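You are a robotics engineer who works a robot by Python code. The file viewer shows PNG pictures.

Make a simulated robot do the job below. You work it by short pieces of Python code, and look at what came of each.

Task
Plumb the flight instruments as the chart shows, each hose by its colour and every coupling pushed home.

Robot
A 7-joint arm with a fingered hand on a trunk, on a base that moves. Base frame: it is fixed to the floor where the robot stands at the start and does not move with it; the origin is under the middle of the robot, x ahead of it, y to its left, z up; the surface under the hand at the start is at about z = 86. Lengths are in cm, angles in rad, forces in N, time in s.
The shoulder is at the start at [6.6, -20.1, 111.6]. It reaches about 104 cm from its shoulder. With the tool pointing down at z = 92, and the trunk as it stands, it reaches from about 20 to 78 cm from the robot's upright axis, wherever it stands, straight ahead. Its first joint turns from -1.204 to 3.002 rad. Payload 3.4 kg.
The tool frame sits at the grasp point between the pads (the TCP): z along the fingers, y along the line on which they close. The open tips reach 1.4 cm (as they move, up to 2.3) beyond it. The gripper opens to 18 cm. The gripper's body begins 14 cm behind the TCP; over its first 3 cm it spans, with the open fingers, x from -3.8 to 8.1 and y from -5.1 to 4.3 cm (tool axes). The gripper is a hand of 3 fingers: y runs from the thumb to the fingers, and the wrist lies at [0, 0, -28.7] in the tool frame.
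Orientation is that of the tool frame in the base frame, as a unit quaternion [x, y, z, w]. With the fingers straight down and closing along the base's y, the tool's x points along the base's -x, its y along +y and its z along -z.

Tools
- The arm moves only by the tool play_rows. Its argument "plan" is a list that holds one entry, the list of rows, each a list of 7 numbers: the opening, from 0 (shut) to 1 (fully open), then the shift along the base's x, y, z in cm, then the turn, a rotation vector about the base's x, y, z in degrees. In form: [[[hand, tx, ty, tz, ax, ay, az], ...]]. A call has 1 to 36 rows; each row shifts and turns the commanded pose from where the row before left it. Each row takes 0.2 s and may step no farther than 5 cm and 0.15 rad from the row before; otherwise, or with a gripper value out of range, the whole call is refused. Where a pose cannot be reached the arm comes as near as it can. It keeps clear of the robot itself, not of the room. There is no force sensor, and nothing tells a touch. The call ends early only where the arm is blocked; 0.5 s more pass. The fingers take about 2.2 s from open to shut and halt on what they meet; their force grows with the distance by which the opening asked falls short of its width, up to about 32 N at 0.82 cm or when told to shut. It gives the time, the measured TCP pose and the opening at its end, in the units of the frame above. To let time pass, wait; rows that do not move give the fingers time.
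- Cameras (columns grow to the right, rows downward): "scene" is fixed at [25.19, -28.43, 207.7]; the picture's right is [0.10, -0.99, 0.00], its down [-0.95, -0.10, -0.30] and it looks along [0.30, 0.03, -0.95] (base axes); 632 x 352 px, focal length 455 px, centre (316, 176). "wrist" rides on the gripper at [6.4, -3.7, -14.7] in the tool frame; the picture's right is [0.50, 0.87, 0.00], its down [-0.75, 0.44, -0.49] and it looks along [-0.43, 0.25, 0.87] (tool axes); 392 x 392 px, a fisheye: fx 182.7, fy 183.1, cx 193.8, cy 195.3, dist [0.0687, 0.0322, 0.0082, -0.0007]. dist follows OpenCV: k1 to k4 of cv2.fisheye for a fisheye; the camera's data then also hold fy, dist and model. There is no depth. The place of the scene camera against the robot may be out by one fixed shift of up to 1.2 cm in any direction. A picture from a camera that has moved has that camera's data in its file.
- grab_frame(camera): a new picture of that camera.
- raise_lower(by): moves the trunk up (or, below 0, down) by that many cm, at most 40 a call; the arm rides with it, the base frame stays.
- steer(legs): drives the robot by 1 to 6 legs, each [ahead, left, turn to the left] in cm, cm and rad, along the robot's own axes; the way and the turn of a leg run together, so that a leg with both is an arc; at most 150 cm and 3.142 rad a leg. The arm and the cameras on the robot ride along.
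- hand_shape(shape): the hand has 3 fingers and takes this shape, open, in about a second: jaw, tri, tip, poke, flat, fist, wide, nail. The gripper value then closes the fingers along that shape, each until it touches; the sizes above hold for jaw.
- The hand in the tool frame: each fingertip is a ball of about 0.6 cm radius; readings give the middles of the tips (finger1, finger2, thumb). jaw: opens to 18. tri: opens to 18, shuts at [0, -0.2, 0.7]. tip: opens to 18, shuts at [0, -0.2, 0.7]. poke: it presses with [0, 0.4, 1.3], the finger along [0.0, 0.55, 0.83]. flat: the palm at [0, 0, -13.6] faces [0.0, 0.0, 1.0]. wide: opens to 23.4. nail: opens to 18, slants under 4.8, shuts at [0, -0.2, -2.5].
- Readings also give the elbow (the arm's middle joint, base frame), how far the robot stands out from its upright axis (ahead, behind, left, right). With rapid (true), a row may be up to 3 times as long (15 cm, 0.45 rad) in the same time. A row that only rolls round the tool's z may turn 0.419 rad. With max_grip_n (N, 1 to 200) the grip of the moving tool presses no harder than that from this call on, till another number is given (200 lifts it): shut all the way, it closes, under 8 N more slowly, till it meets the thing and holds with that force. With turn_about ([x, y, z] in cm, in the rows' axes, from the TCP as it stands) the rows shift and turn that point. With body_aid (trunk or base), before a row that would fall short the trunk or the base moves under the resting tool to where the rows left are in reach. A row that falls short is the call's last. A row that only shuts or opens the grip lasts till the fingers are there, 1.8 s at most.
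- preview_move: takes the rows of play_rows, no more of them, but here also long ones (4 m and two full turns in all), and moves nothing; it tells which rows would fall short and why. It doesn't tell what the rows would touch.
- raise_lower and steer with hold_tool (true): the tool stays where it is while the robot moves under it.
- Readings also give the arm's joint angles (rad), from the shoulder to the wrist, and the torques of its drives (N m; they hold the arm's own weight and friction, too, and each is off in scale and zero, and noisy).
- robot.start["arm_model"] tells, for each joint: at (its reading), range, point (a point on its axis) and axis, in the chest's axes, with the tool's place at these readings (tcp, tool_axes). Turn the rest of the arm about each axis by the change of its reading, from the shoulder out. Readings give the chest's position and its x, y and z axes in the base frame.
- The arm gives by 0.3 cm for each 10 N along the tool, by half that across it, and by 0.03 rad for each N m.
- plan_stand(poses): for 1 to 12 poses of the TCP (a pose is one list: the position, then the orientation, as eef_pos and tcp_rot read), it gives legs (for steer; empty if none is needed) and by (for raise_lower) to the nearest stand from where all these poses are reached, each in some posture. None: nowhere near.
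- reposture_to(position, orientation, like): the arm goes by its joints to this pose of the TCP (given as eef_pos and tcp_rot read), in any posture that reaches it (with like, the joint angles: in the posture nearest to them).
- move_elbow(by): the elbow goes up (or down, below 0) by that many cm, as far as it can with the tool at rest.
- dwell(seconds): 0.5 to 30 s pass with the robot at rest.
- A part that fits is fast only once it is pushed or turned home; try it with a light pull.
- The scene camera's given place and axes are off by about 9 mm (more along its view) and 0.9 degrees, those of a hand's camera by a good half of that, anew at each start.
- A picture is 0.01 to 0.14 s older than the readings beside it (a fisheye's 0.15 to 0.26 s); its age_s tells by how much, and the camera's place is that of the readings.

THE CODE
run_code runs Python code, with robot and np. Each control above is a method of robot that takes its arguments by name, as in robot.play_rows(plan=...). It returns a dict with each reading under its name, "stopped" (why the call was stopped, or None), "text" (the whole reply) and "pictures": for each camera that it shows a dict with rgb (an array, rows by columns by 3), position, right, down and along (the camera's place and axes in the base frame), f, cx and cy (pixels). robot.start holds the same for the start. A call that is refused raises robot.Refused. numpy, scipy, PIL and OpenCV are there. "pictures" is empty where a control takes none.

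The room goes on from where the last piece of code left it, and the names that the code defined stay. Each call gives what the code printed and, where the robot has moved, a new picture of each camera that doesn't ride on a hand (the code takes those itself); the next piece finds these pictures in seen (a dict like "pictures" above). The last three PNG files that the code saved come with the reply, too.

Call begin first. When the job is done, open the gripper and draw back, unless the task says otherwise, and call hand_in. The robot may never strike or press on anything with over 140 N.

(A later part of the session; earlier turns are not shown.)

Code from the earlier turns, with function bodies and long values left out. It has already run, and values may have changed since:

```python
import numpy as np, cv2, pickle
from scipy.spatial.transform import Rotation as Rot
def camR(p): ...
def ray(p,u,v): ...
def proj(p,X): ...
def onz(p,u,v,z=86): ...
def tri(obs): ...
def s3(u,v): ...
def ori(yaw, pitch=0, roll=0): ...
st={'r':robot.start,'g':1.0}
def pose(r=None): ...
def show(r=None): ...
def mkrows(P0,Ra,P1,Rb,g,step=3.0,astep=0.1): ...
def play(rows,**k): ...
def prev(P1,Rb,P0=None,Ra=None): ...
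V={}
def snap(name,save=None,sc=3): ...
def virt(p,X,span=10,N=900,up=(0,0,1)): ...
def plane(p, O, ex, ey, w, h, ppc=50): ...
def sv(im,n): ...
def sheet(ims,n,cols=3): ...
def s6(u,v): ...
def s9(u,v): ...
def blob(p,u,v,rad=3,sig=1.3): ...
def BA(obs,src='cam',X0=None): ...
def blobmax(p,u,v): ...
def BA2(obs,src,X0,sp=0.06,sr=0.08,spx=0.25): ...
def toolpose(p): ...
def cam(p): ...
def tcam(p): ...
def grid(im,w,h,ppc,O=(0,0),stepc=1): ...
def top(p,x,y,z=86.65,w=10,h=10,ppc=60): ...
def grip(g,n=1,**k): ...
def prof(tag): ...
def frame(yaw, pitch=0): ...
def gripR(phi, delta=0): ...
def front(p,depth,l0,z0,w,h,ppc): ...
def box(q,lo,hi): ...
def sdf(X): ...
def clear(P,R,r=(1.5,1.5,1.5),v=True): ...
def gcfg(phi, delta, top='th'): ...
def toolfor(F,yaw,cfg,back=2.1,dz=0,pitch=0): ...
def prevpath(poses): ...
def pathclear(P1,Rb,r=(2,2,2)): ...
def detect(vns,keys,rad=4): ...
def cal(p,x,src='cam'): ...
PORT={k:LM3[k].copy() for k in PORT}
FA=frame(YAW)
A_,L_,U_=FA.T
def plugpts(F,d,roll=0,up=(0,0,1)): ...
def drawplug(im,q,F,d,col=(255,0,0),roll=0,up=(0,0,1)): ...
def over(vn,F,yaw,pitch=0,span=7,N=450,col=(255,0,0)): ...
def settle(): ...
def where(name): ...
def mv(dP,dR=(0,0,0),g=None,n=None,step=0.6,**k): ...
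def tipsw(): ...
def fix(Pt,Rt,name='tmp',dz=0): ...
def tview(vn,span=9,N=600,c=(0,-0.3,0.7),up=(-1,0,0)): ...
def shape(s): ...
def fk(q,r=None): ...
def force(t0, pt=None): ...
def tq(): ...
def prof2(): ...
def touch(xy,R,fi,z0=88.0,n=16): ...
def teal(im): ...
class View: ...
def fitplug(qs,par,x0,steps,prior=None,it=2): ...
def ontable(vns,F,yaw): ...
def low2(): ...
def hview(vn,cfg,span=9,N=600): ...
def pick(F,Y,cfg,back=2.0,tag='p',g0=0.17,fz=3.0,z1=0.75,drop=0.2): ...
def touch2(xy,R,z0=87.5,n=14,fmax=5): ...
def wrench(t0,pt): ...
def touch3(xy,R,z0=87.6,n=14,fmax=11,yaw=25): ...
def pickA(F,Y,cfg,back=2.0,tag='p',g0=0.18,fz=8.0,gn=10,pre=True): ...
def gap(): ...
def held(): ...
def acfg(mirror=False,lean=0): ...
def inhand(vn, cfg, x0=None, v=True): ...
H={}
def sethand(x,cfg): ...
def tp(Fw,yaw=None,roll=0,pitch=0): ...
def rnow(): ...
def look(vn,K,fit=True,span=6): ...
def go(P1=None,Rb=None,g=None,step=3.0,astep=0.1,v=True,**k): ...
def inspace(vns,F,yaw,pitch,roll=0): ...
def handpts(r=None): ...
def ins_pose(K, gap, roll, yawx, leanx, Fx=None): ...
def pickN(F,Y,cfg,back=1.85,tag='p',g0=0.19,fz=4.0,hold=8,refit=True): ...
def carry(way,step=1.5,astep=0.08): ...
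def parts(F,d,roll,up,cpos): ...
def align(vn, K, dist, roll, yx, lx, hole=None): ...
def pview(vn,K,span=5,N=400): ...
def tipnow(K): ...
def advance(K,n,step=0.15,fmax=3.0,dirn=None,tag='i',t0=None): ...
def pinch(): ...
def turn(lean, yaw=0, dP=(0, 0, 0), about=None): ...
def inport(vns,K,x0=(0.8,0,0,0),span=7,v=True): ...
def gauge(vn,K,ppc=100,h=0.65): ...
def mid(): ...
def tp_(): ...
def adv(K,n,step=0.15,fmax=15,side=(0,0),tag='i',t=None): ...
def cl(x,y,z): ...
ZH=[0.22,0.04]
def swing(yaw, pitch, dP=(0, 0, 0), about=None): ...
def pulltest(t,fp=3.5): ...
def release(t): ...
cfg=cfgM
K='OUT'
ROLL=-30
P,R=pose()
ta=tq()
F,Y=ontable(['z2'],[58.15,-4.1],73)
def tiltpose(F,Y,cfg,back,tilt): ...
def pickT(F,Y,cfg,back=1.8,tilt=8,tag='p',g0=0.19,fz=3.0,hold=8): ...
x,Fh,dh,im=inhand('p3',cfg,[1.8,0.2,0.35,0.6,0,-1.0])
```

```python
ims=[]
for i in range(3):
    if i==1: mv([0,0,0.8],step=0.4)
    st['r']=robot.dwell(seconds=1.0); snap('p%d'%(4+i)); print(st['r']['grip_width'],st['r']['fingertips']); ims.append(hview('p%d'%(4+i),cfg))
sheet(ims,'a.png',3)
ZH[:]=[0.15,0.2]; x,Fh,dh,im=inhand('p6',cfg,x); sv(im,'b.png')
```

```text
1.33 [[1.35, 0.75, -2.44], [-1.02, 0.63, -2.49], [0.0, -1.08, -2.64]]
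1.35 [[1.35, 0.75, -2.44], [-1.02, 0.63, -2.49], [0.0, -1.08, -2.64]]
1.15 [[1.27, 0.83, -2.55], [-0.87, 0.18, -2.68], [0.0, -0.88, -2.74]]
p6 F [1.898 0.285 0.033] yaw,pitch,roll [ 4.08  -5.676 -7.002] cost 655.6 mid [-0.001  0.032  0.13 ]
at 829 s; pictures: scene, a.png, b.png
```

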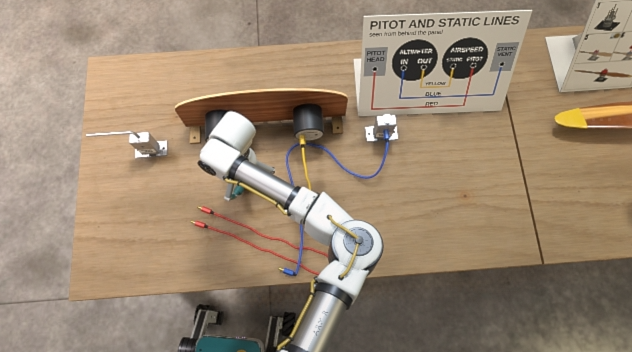

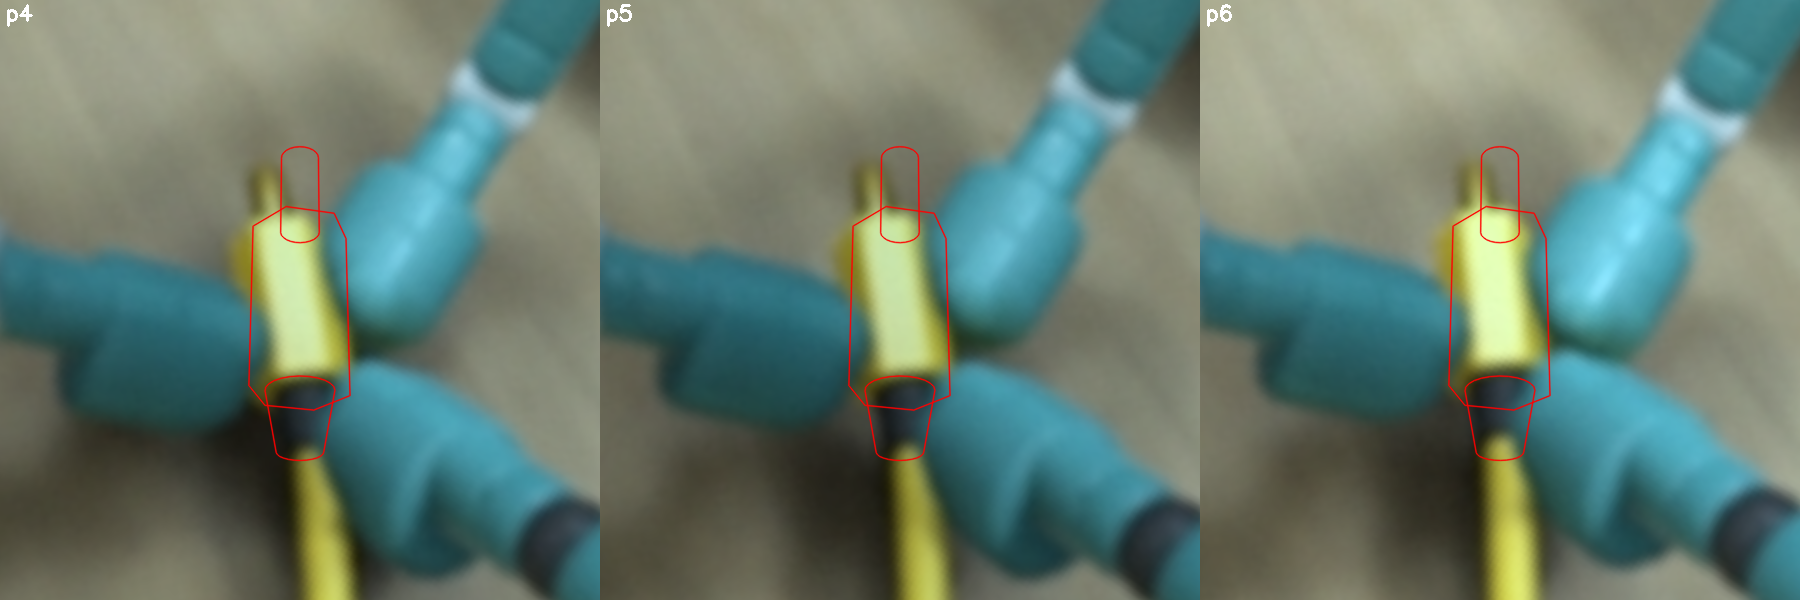

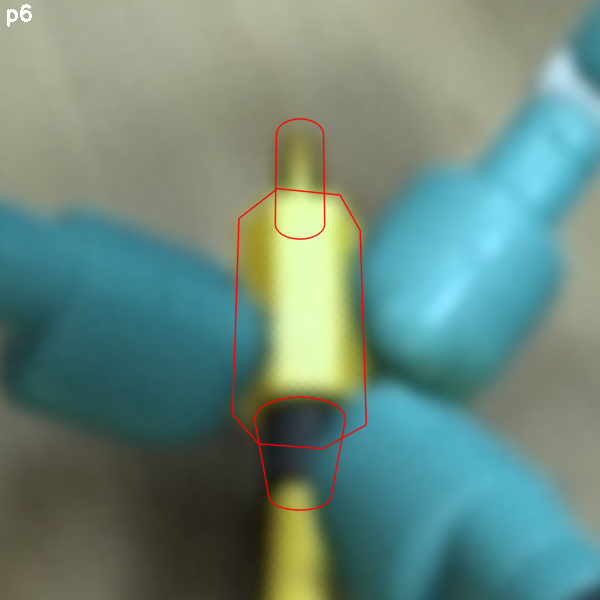

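```python
ims=[]
for i in range(3):
    if i==1: mv([0,0,0.8],step=0.4)
    st['r']=robot.dwell(seconds=2.0); snap('p%d'%(7+i)); print(st['r']['grip_width'],st['r']['fingertips']); ims.append(hview('p%d'%(7+i),cfg))
sheet(ims,'a.png',3)
x,Fh,dh,im=inhand('p9',cfg,x); sv(im,'b.png')
```

```text
1.15 [[1.27, 0.83, -2.55], [-0.87, 0.18, -2.68], [0.0, -0.88, -2.74]]
1.15 [[1.27, 0.83, -2.55], [-0.87, 0.18, -2.68], [0.0, -0.88, -2.74]]
1.15 [[1.27, 0.83, -2.55], [-0.87, 0.18, -2.68], [0.0, -0.88, -2.74]]
p9 F [1.9   0.285 0.031] yaw,pitch,roll [ 4.107 -5.638 -6.95 ] cost 583.8 mid [-0.001  0.032  0.13 ]
at 836 s; pictures: scene, a.png, b.png
```

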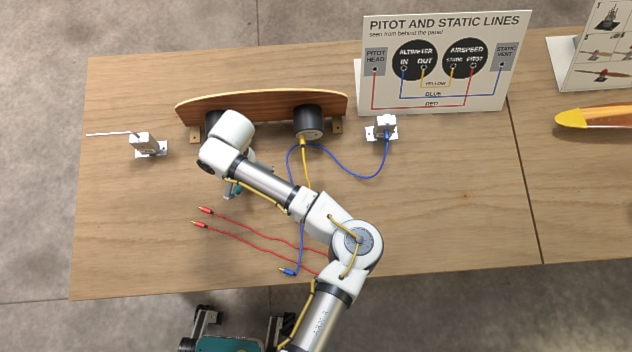

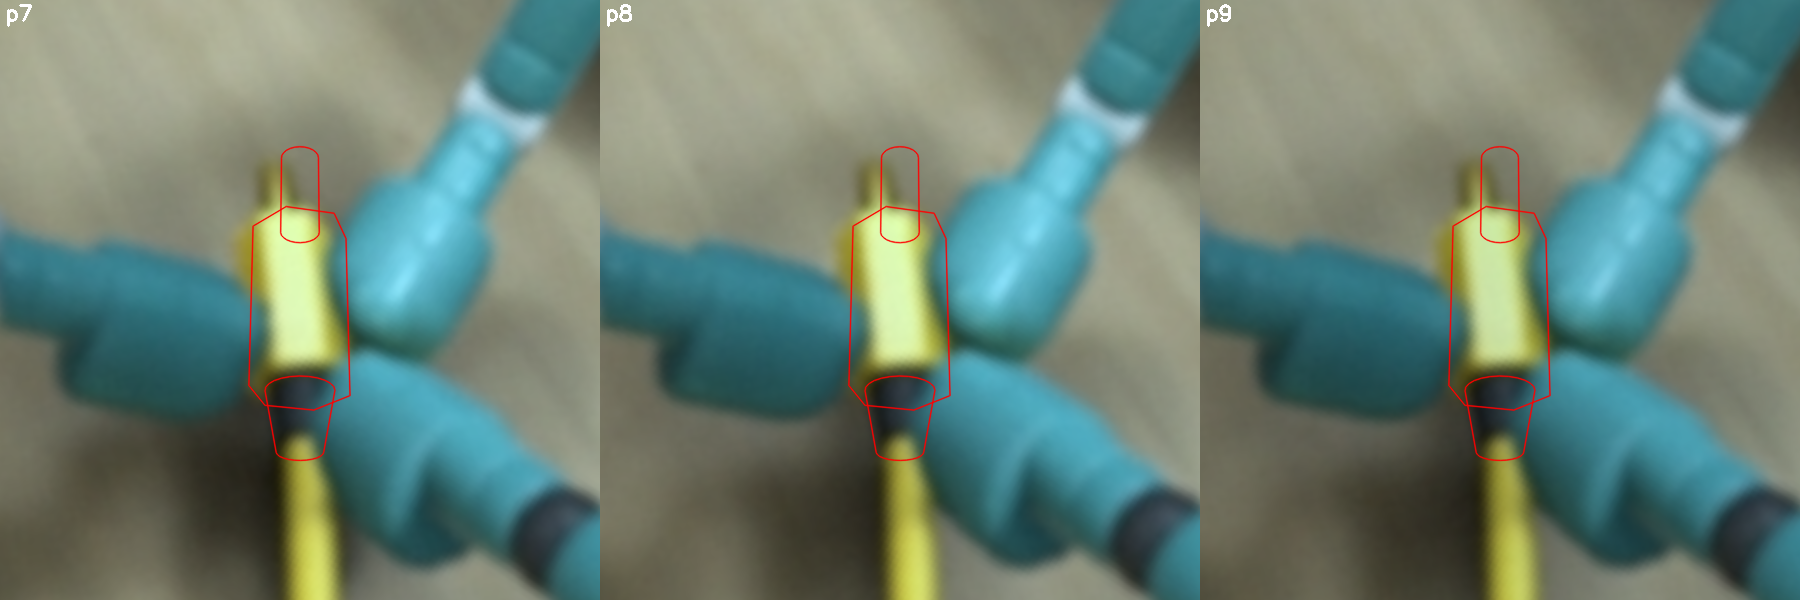

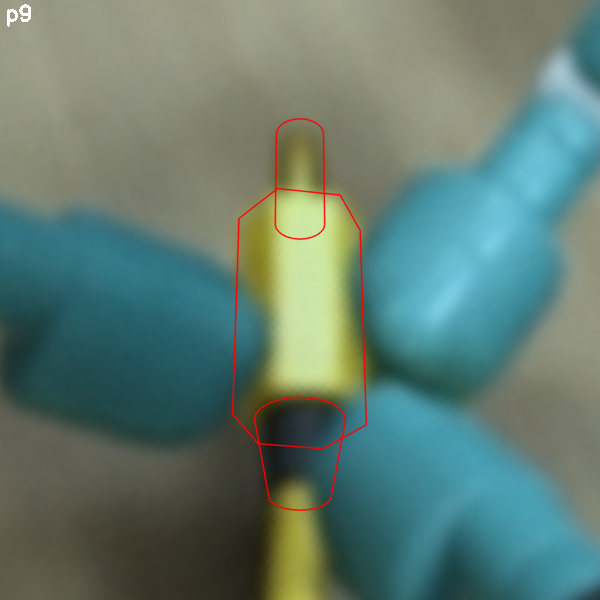

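```python
ZH[:]=[0.05,0.08]; x,Fh,dh,im=inhand('p9',cfg,x); sethand(x,cfg)
way=[tp([58.2,-4,92],55,-8),tp([59.5,-3,93.5],28,-15),tp(PORT[K]-A_*5+U_*0.3,None,ROLL)]; prevpath(way); carry(way)
rel,dw,hole,im=look('s0',K,span=9); sv(im,'b.png'); sv(cv2.resize(V['s0']['rgb'],None,fx=2,fy=2,interpolation=cv2.INTER_CUBIC),'a.png'); show()
```

```text
p9 F [1.9   0.285 0.031] yaw,pitch,roll [ 4.107 -5.638 -6.95 ] cost 584.1 mid [-0.001  0.032  0.13 ]
3 every row is in reach
fingertips at the last pose, as now bent (base frame): [[61.0, -1.8, 93.7], [61.7, -3.8, 92.8], [60.3, -3.6, 92.8]]
1.15 [[1.27, 0.83, -2.55], [-0.87, 0.18, -2.68], [0.0, -0.88, -2.74]]
1.15 [[1.27, 0.83, -2.55], [-0.87, 0.18, -2.68], [0.0, -0.88, -2.74]]
1.15 [[1.27, 0.83, -2.55], [-0.87, 0.18, -2.68], [0.0, -0.88, -2.74]]
s0 F [ 2.009  0.342 -0.135] yaw,pitch,roll [  7.17   -5.136 -11.252] cost 578.1 mid [-0.001  0.032  0.13 ]
tip rel [-3.334  0.121  0.117] yaw,pitch [2.35 2.2 ] hole seen at [0.    0.006 0.035] w 1.15
t 842.5 pos [61.14 -1.71 90.58] yaw,roll,pitch [-59.94  17.33 -25.42] w 1.15 stop None q [1.23, 0.651, -1.304, 1.716, 1.56, -1.194, 0.377]
at 842 s; pictures: scene, b.png, a.png
```

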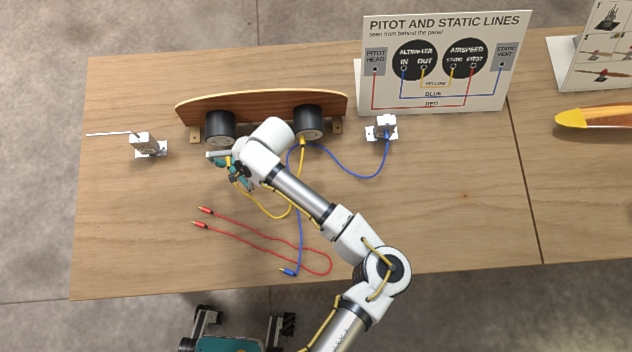

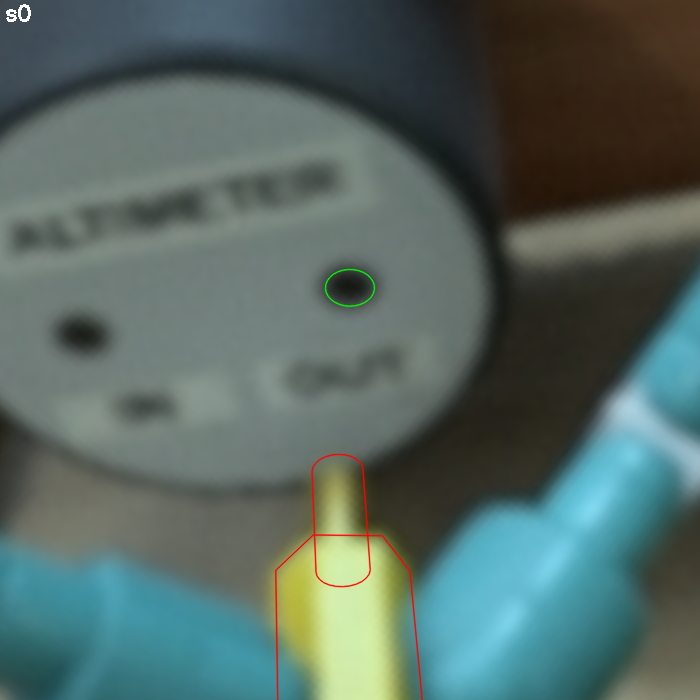

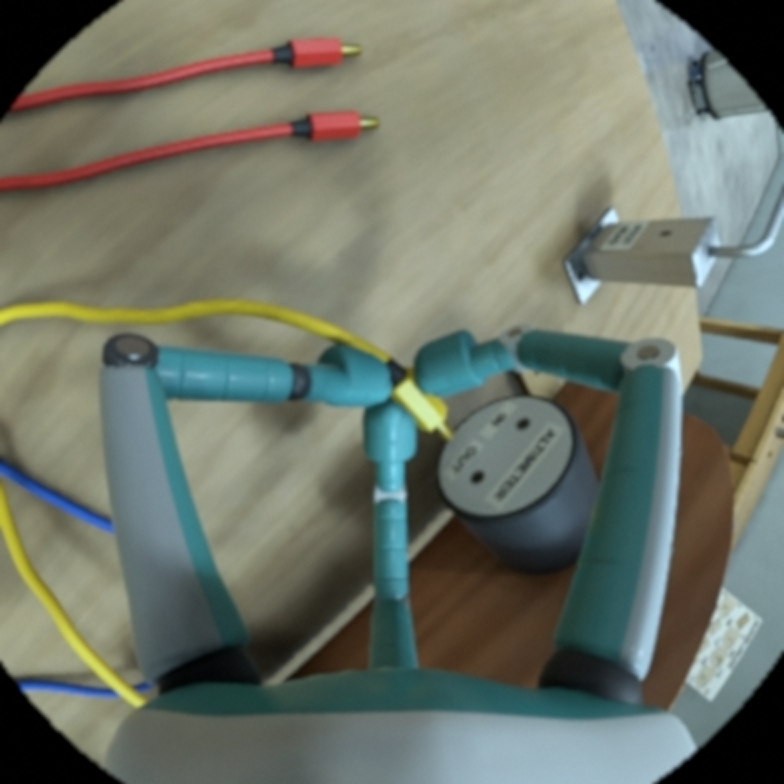

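```python
for yx,lx in ((0,0),(0,3),(-2,5)):
    P1,R1=ins_pose(K,1.1,ROLL,yx,lx); print(yx,lx,clear(P1,R1,None,False)[:3])
align('s0',K,0.8,ROLL,0,3,hole)
rel,dw,hole,im2=look('s2',K,span=6); sheet([im2,gauge('s2',K)],'a.png',2); show()
```

```text
0 0 [(0.77, 'f2tip', 'alt'), (1.02, 'f2', 'alt'), (1.49, 'f1tip', 'alt')]
0 3 [(0.81, 'f2tip', 'alt'), (1.15, 'f2', 'alt'), (1.52, 'f1tip', 'alt')]
-2 5 [(0.89, 'f2tip', 'alt'), (1.33, 'f2', 'alt'), (1.48, 'f1tip', 'alt')]
move [ 2.603  0.121 -0.107] [ 0.584 -0.3   -3.829]
s2 F [ 2.005  0.33  -0.045] yaw,pitch,roll [ 6.524 -3.962 -8.965] cost 664.5 mid [-0.014 -0.005  0.13 ]
tip rel [-0.864 -0.135  0.061] yaw,pitch [-2.744  3.04 ] hole seen at [ 0.     0.009 -0.032] w 1.11
t 844.5 pos [63.61 -1.25 90.4 ] yaw,roll,pitch [-63.97  17.68 -25.83] w 1.11 stop None q [1.23, 0.616, -1.297, 1.651, 1.538, -1.173, 0.412]
at 844 s; pictures: scene, a.png
```

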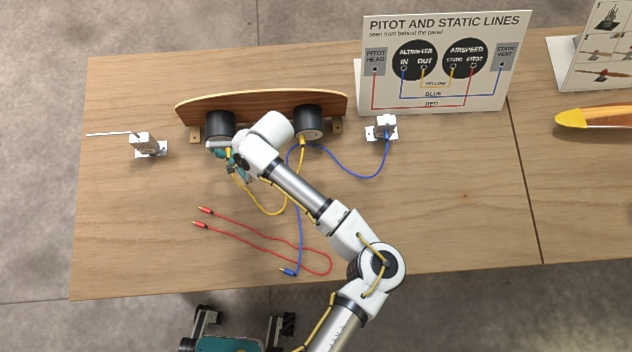

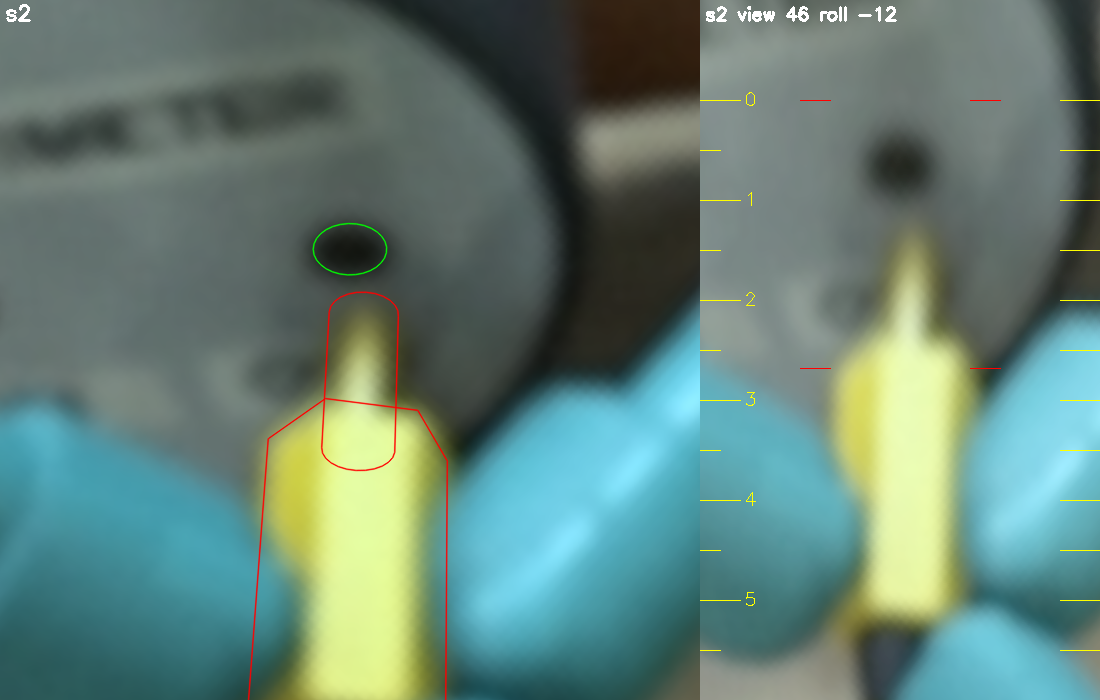

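```python
mv(L_*0.13-U_*0.03+A_*0.4); settle(); t0=tq()
advance(K,9,step=0.15,fmax=2.0,t0=t0); print(tp_())
```

```text
0 tip [-0.39   0.134  0.016] f [-0.467 -0.105 -0.053] 1.11
1 tip [-0.178 -0.115 -0.034] f [-0.472 -0.145 -0.043] 1.11
2 tip [-0.043  0.188 -0.107] f [-0.225 -0.031 -0.358] 1.11
3 tip [0.087 0.115 0.153] f [-0.33  -0.023  0.271] 1.12
4 tip [ 0.285  0.203 -0.177] f [-1.481 -0.47  -0.33 ] 1.11
5 tip [ 0.368  0.098 -0.007] f [-2.814 -0.532 -0.51 ] 1.12
[[-2.84, 1.08, 0.21], [-2.72, -0.96, -0.77], [-3.97, -0.51, -0.62]]
at 850 s; pictures: scene, a.png
```

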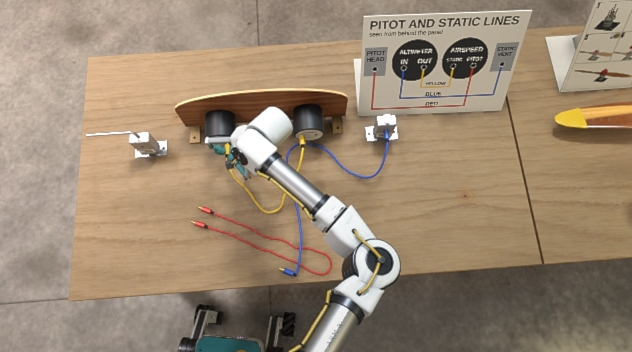

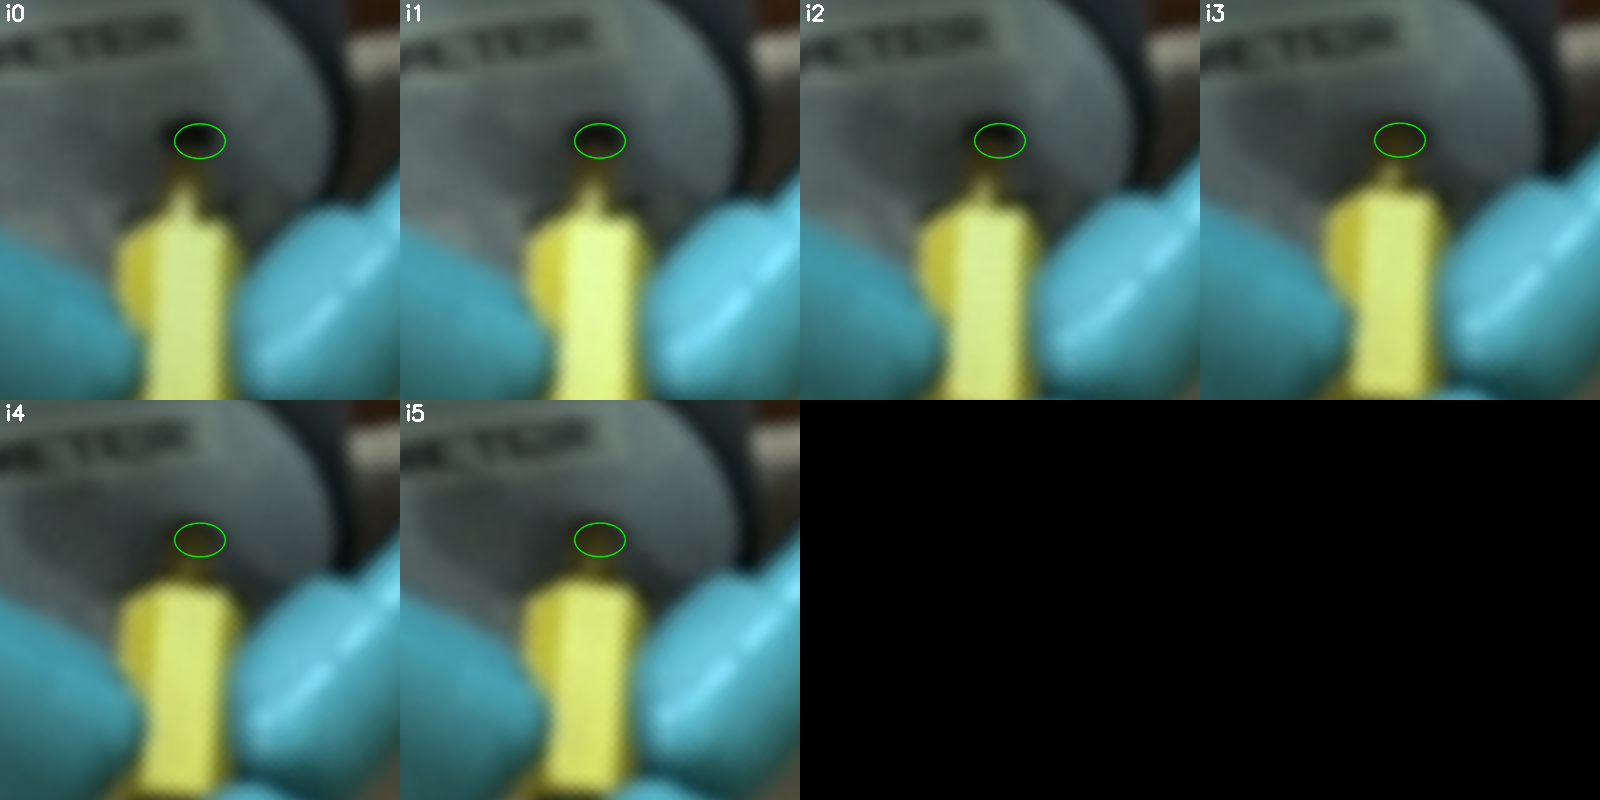

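```python
swing(3.5,-2,dP=-L_*0.04); print(FA.T@force(t0),tp_()); snap('l0'); g0=gauge('l0',K)
mv(A_*0.15); print(FA.T@force(t0),tp_()); grip(0,1,max_grip_n=14); print(FA.T@force(t0),tp_())
adv(K,6,step=0.15,fmax=10,tag='m',t=t0); sheet([gauge('i5',K),g0],'b.png',2); P,R=pose(); clear(P,R,None)
```

```text
[-1.517 -0.292 -1.829] [[-3.1, 1.02, 0.4], [-2.71, -1.08, -0.61], [-3.98, -0.71, -0.42]]
[-3.128 -0.3   -1.845] [[-2.94, 1.07, 0.38], [-2.56, -1.03, -0.63], [-3.83, -0.66, -0.43]]
g 0 w 1.1 tips [[1.37, 0.71, -2.5], [-0.91, 0.1, -2.66], [0.0, -0.88, -2.74]]
[-3.219 -0.192 -1.668] [[-2.9, 1.07, 0.4], [-2.51, -1.03, -0.61], [-3.79, -0.66, -0.41]]
0 [[-2.78, 0.96, 0.39], [-2.49, -1.15, -0.59], [-3.67, -0.77, -0.42]] f [-4.857 -0.386 -1.438] 1.11
1 [[-2.84, 1.05, 0.4], [-2.55, -1.06, -0.58], [-3.73, -0.68, -0.41]] f [-5.93  -0.853 -1.797] 1.11
2 [[-2.61, 1.0, 0.37], [-2.32, -1.12, -0.61], [-3.51, -0.74, -0.44]] f [-4.244 -0.505 -1.638] 1.11
3 [[-2.46, 0.9, 0.47], [-2.23, -1.13, -0.48], [-3.34, -0.84, -0.34]] f [-7.486 -1.528 -0.814] 1.13
4 [[-2.44, 0.88, 0.46], [-2.22, -1.15, -0.49], [-3.35, -0.93, -0.33]] f [-7.385 -0.997 -0.947] 1.12
5 [[-2.6, 0.92, 0.36], [-2.27, -1.07, -0.63], [-3.26, -0.85, -0.49]] f [-8.636 -0.482 -1.321] 1.07
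[(0.32, 'f2tip', 'alt'), (0.64, 'f2', 'alt'), (1.16, 'f1tip', 'alt'), (1.8, 'f1', 'alt'), (2.67, 'thtip', 'alt'), (3.17, 'f2', 'panel')]
at 855 s; pictures: scene, a.png, b.png
```

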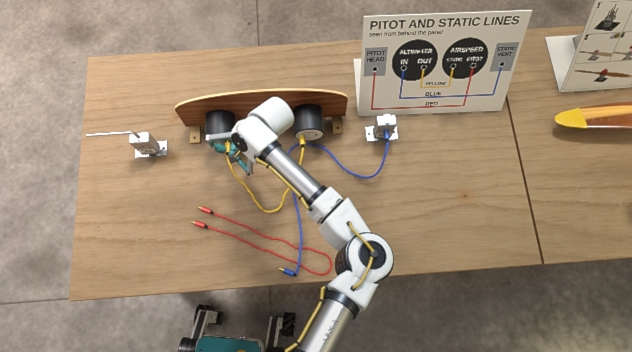

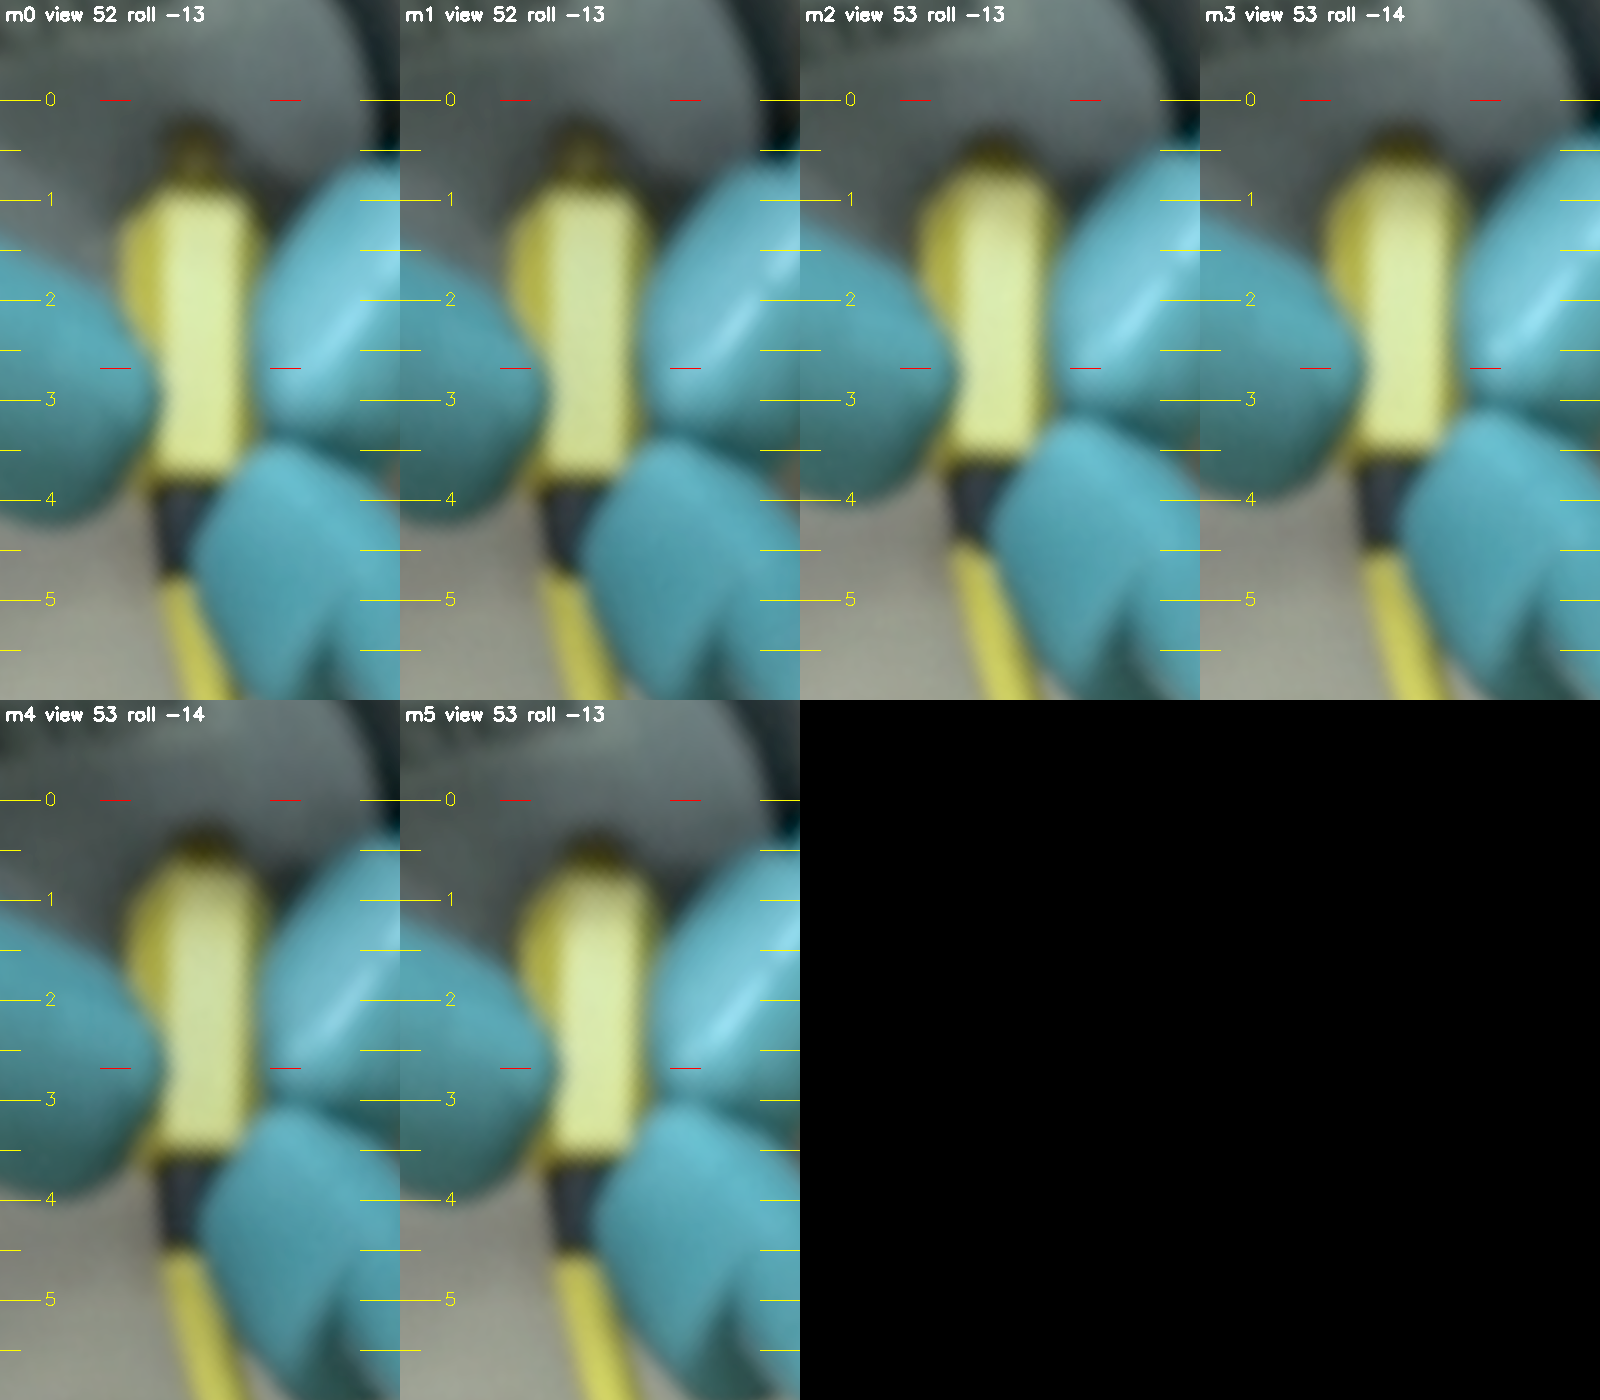

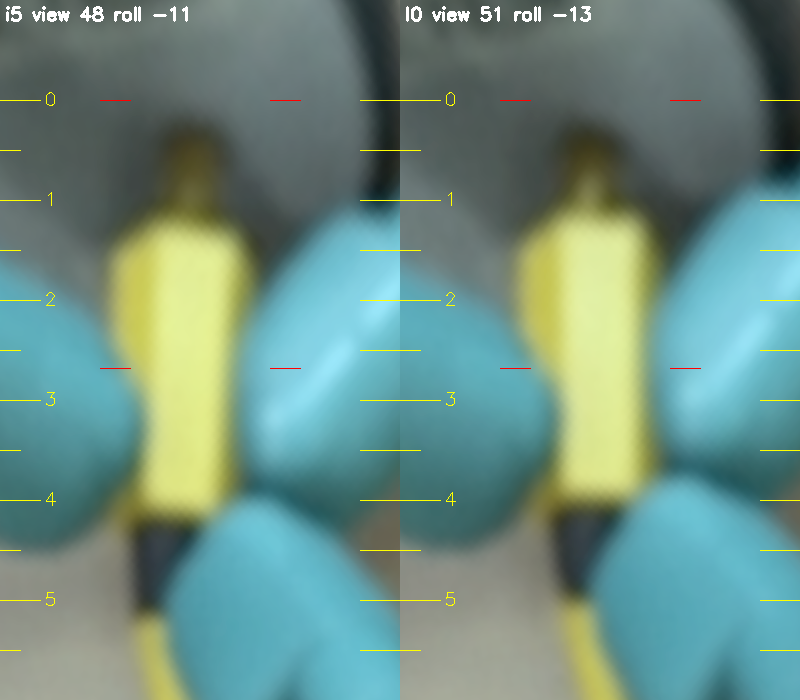

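```python
mv(-A_*0.3); print(FA.T@force(t0)); grip(0,1,max_grip_n=8)
P,R=pose(); G=R@H['cfg'][0]; c=mid(); Q=Rot.from_rotvec(G@[0,-24,0],degrees=True).as_matrix(); prevpath([(c+Q@(P-c),Q@R)]); ims=[]
for i in range(4):
    turn(6,0,dP=(0,0,0),about=mid()); print(FA.T@force(t0),tp_(),st['r']['grip_width']); snap('l%d'%i); ims.append(gauge('l%d'%i,K))
sheet(ims,'a.png',4); P,R=pose(); clear(P,R,None); show()
```

```text
[-5.423 -0.141 -0.836]
g 0 w 1.11 tips [[1.5, 0.65, -2.48], [-0.84, -0.05, -2.74], [0.03, -0.84, -2.81]]
1 every row is in reach
fingertips at the last pose, as now bent (base frame): [[65.4, -0.9, 93.6], [66.0, -3.0, 92.8], [64.9, -2.6, 92.6]]
[-5.512 -0.06   0.621] [[-2.57, 0.96, 0.42], [-2.29, -1.3, -0.5], [-3.37, -0.84, -0.38]] 1.11
[-6.759 -0.539  0.451] [[-2.4, 0.99, 0.33], [-2.17, -1.24, -0.47], [-3.22, -0.72, -0.45]] 1.17
[-8.665 -0.238  0.709] [[-2.59, 0.97, 0.41], [-2.4, -1.29, -0.34], [-3.43, -0.71, -0.42]] 1.18
[-7.889  0.326 -0.928] [[-2.54, 1.19, 0.32], [-2.23, -1.05, -0.38], [-3.49, -0.58, -0.59]] 1.22
[(0.67, 'f2tip', 'alt'), (1.44, 'f1tip', 'alt'), (1.47, 'f2', 'alt'), (2.59, 'f1', 'alt'), (2.9, 'thtip', 'alt'), (5.54, 'thtip', 'table')]
t 860.7 pos [66.31 -0.86 90.87] yaw,roll,pitch [-69.33  34.97 -18.44] w 1.22 stop None q [1.129, 0.703, -1.356, 1.88, 1.011, -0.932, 0.733]
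at 861 s; pictures: scene, a.png
```

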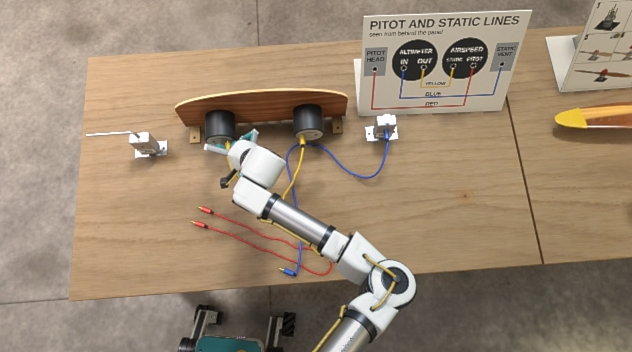

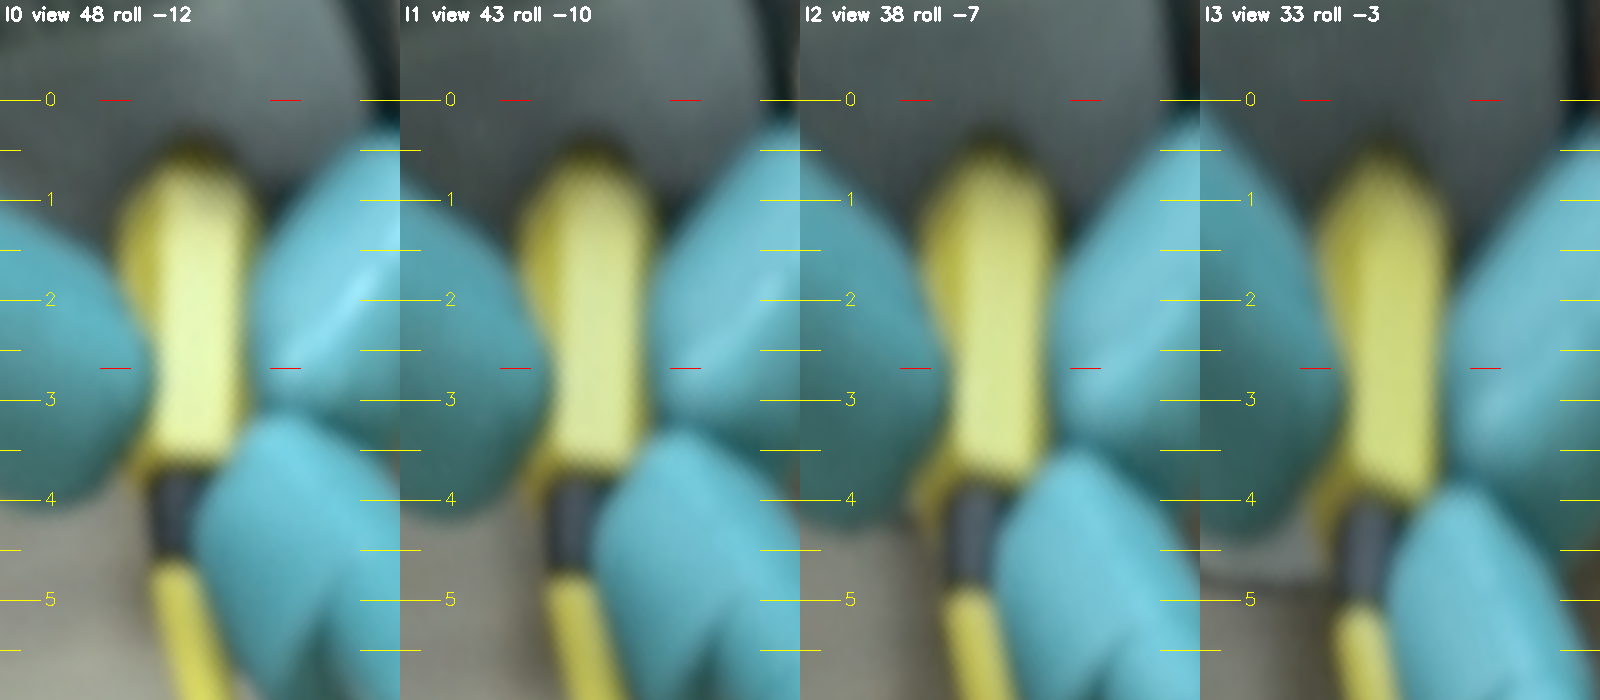

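```python
swing(2.5,-3.5); print(FA.T@force(t0),tp_()); grip(0,1,max_grip_n=20); print(FA.T@force(t0),tp_())
adv(K,8,step=0.15,fmax=17,tag='m',t=t0); P,R=pose(); clear(P,R,None)
```

```text
[-7.21   1.038  1.366] [[-2.56, 1.11, 0.38], [-2.43, -1.15, -0.15], [-3.45, -0.58, -0.65]]
g 0 w 1.11 tips [[1.45, 0.66, -2.37], [-0.64, -0.2, -3.03], [-0.02, -1.02, -2.69]]
[-7.198  2.106  0.786] [[-2.45, 1.14, 0.61], [-2.62, -1.15, 0.1], [-3.4, -0.62, -0.43]]
0 [[-2.44, 1.13, 0.6], [-2.62, -1.16, 0.09], [-3.39, -0.63, -0.44]] f [-8.897  1.961  1.101] 1.11
1 [[-2.41, 1.1, 0.51], [-2.55, -1.12, -0.08], [-3.37, -0.65, -0.53]] f [-12.126   2.112   1.614] 1.11
2 [[-2.5, 1.09, 0.48], [-2.53, -1.11, -0.08], [-3.34, -0.64, -0.53]] f [-13.524   1.011   1.86 ] 1.12
3 [[-2.47, 1.1, 0.47], [-2.51, -1.1, -0.09], [-3.32, -0.63, -0.54]] f [-14.498   0.875   1.488] 1.13
4 [[-2.36, 1.05, 0.77], [-2.35, -1.16, 0.08], [-3.04, -0.79, -0.33]] f [-12.213  -0.063   2.637] 1.17
5 [[-2.35, 1.07, 0.77], [-2.33, -1.14, 0.08], [-3.03, -0.77, -0.33]] f [-13.992  -0.615   1.333] 1.18
6 [[-2.28, 0.95, 0.52], [-2.15, -1.23, 0.01], [-2.85, -0.86, -0.4]] f [-15.708  -0.884   1.509] 1.19
7 [[-2.19, 1.11, 0.7], [-1.79, -1.08, 0.24], [-2.6, -0.74, -0.27]] f [-14.245  -0.906   1.548] 1.19
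[(0.1, 'f2tip', 'alt'), (0.95, 'f1tip', 'alt'), (1.2, 'f2', 'alt'), (1.94, 'f1', 'alt'), (2.01, 'thtip', 'alt'), (4.8, 'th', 'alt')]
at 867 s; pictures: scene, a.png
```

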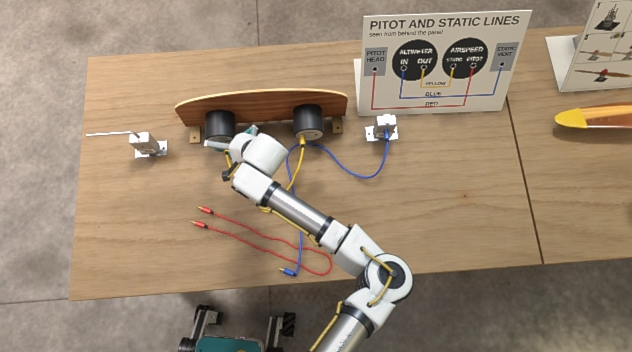

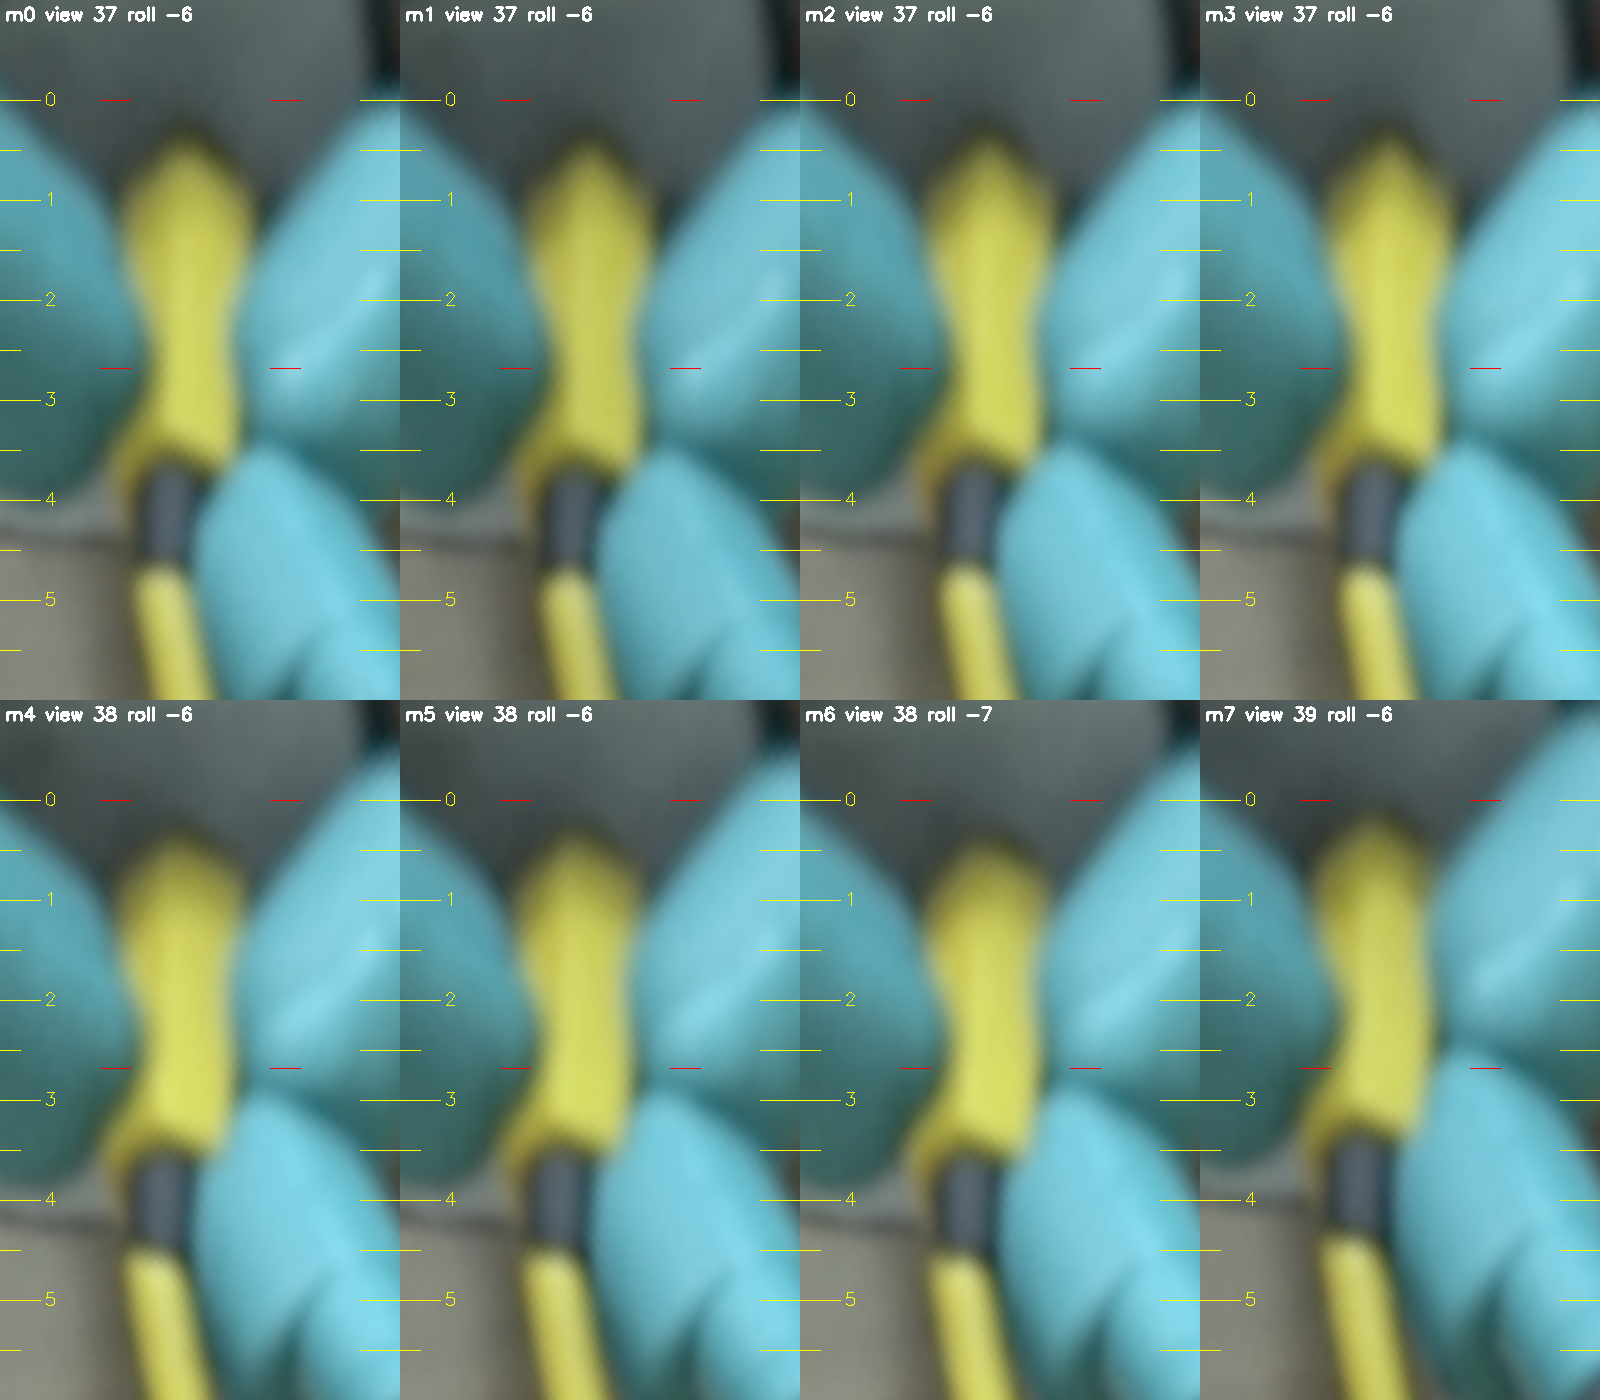

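```python
for i in range(6):
    mv(-A_*0.2); f=FA.T@force(t0); print(f)
    if f[0]>-4.5: break
grip(0,1,max_grip_n=6); grip(0.10,1); print(FA.T@force(t0),tp_()); snap('r0')
mv(-A_*0.7,step=0.35); grip(0.15,1); settle(); t1=tq(); print(FA.T@force(t0),tp_()); snap('r1')
def pinw(): P,R=pose(); return (P+R@H['cfg'][1]-PORT[K])@FA
print(pinw()); P,R=pose(); print(np.round(FA.T@R@H['cfg'][0],2))
sheet([gauge('r0',K),gauge('r1',K)],'a.png',2)
```

```text
[-12.637  -0.792   2.363]
[-8.564 -0.605  1.171]
[-5.002 -0.659  1.646]
[-2.247 -0.258  0.809]
g 0 w 1.09 tips [[1.61, 0.62, -2.44], [-0.47, 0.02, -2.94], [-0.07, -0.77, -2.84]]
g 0.1 w 1.65 tips [[1.67, 0.56, -2.27], [-0.76, 0.14, -2.87], [0.01, -1.28, -2.75]]
[ 0.418 -1.477  2.011] [[-1.93, 1.11, 0.59], [-1.6, -1.37, 0.16], [-3.02, -0.91, -0.46]]
g 0.15 w 2.77 tips [[1.82, 1.07, -2.55], [-1.55, 0.83, -2.5], [0.02, -2.03, -2.44]]
[-0.93  -0.167  1.557] [[-2.27, 1.27, 1.04], [-1.05, -1.87, -0.11], [-4.12, -0.86, -1.18]]
[-2.413 -0.134  0.156]
[[ 0.91  0.09 -0.41]
 [-0.28  0.86 -0.43]
 [ 0.31  0.51  0.8 ]]
at 874 s; pictures: scene, a.png
```

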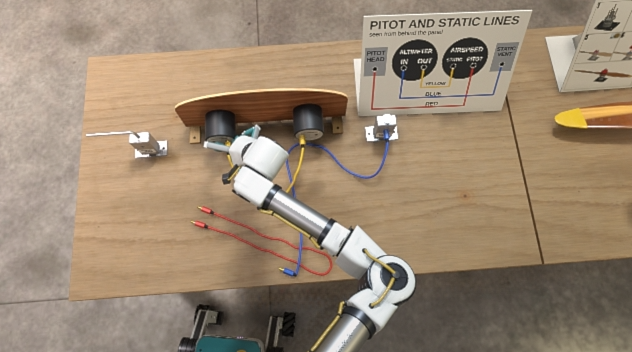

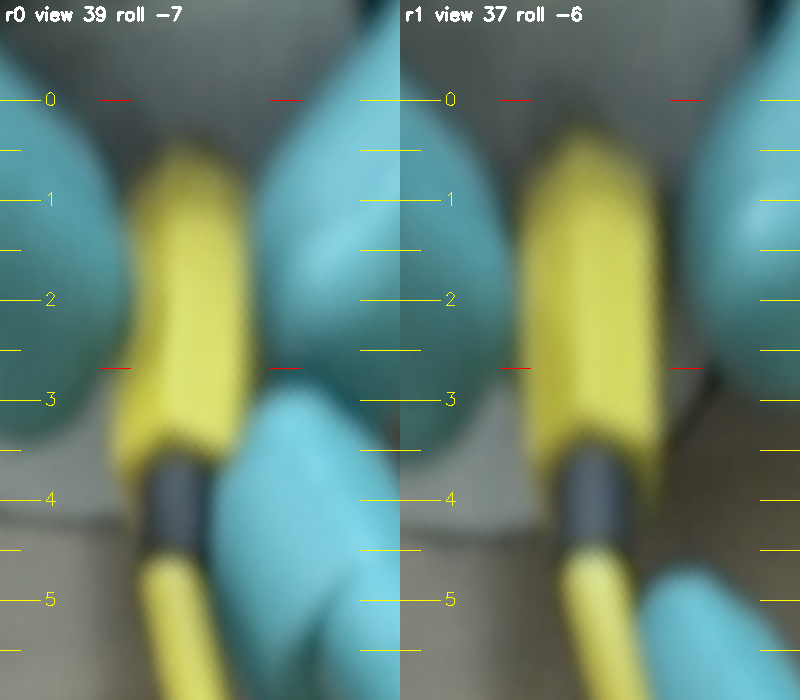

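```python
P,R=pose(); c=P+R@H['cfg'][1]; d=np.array([-2.7,0.03,-0.2])-pinw()
swing(4,2,dP=FA@d,about=c); settle(); print(pinw(),tp_()); t1=tq(); snap('r2')
grip(0,1,max_grip_n=6); print(FA.T@force(t1),tp_()); snap('r3')
grip(0,1,max_grip_n=16); print(FA.T@force(t1),tp_()); snap('r4')
sheet([gauge(n,K) for n in ('r2','r3','r4')],'a.png',3); P,R=pose(); clear(P+A_*0.5,R,None)
```

```text
[-2.698 -0.024 -0.186] [[-2.68, 1.38, 0.7], [-1.21, -1.66, -0.4], [-4.31, -0.86, -1.57]]
g 0 w 1.23 tips [[1.51, 0.94, -2.65], [-0.89, 0.34, -2.59], [0.04, -0.84, -2.61]]
[-0.281 -0.338 -0.161] [[-2.68, 1.03, 0.61], [-2.06, -1.14, -0.41], [-3.43, -0.65, -0.8]]
g 0 w 1.0 tips [[1.41, 0.8, -2.62], [-0.79, 0.29, -2.54], [-0.06, -0.77, -2.58]]
[-0.875 -0.522 -0.469] [[-2.76, 0.91, 0.47], [-2.15, -1.05, -0.47], [-3.33, -0.71, -0.83]]
[(0.04, 'f2tip', 'alt'), (0.98, 'f2', 'alt'), (1.2, 'f1tip', 'alt'), (2.24, 'thtip', 'alt'), (2.38, 'f1', 'alt'), (4.88, 'f2', 'panel')]
at 878 s; pictures: scene, a.png
```

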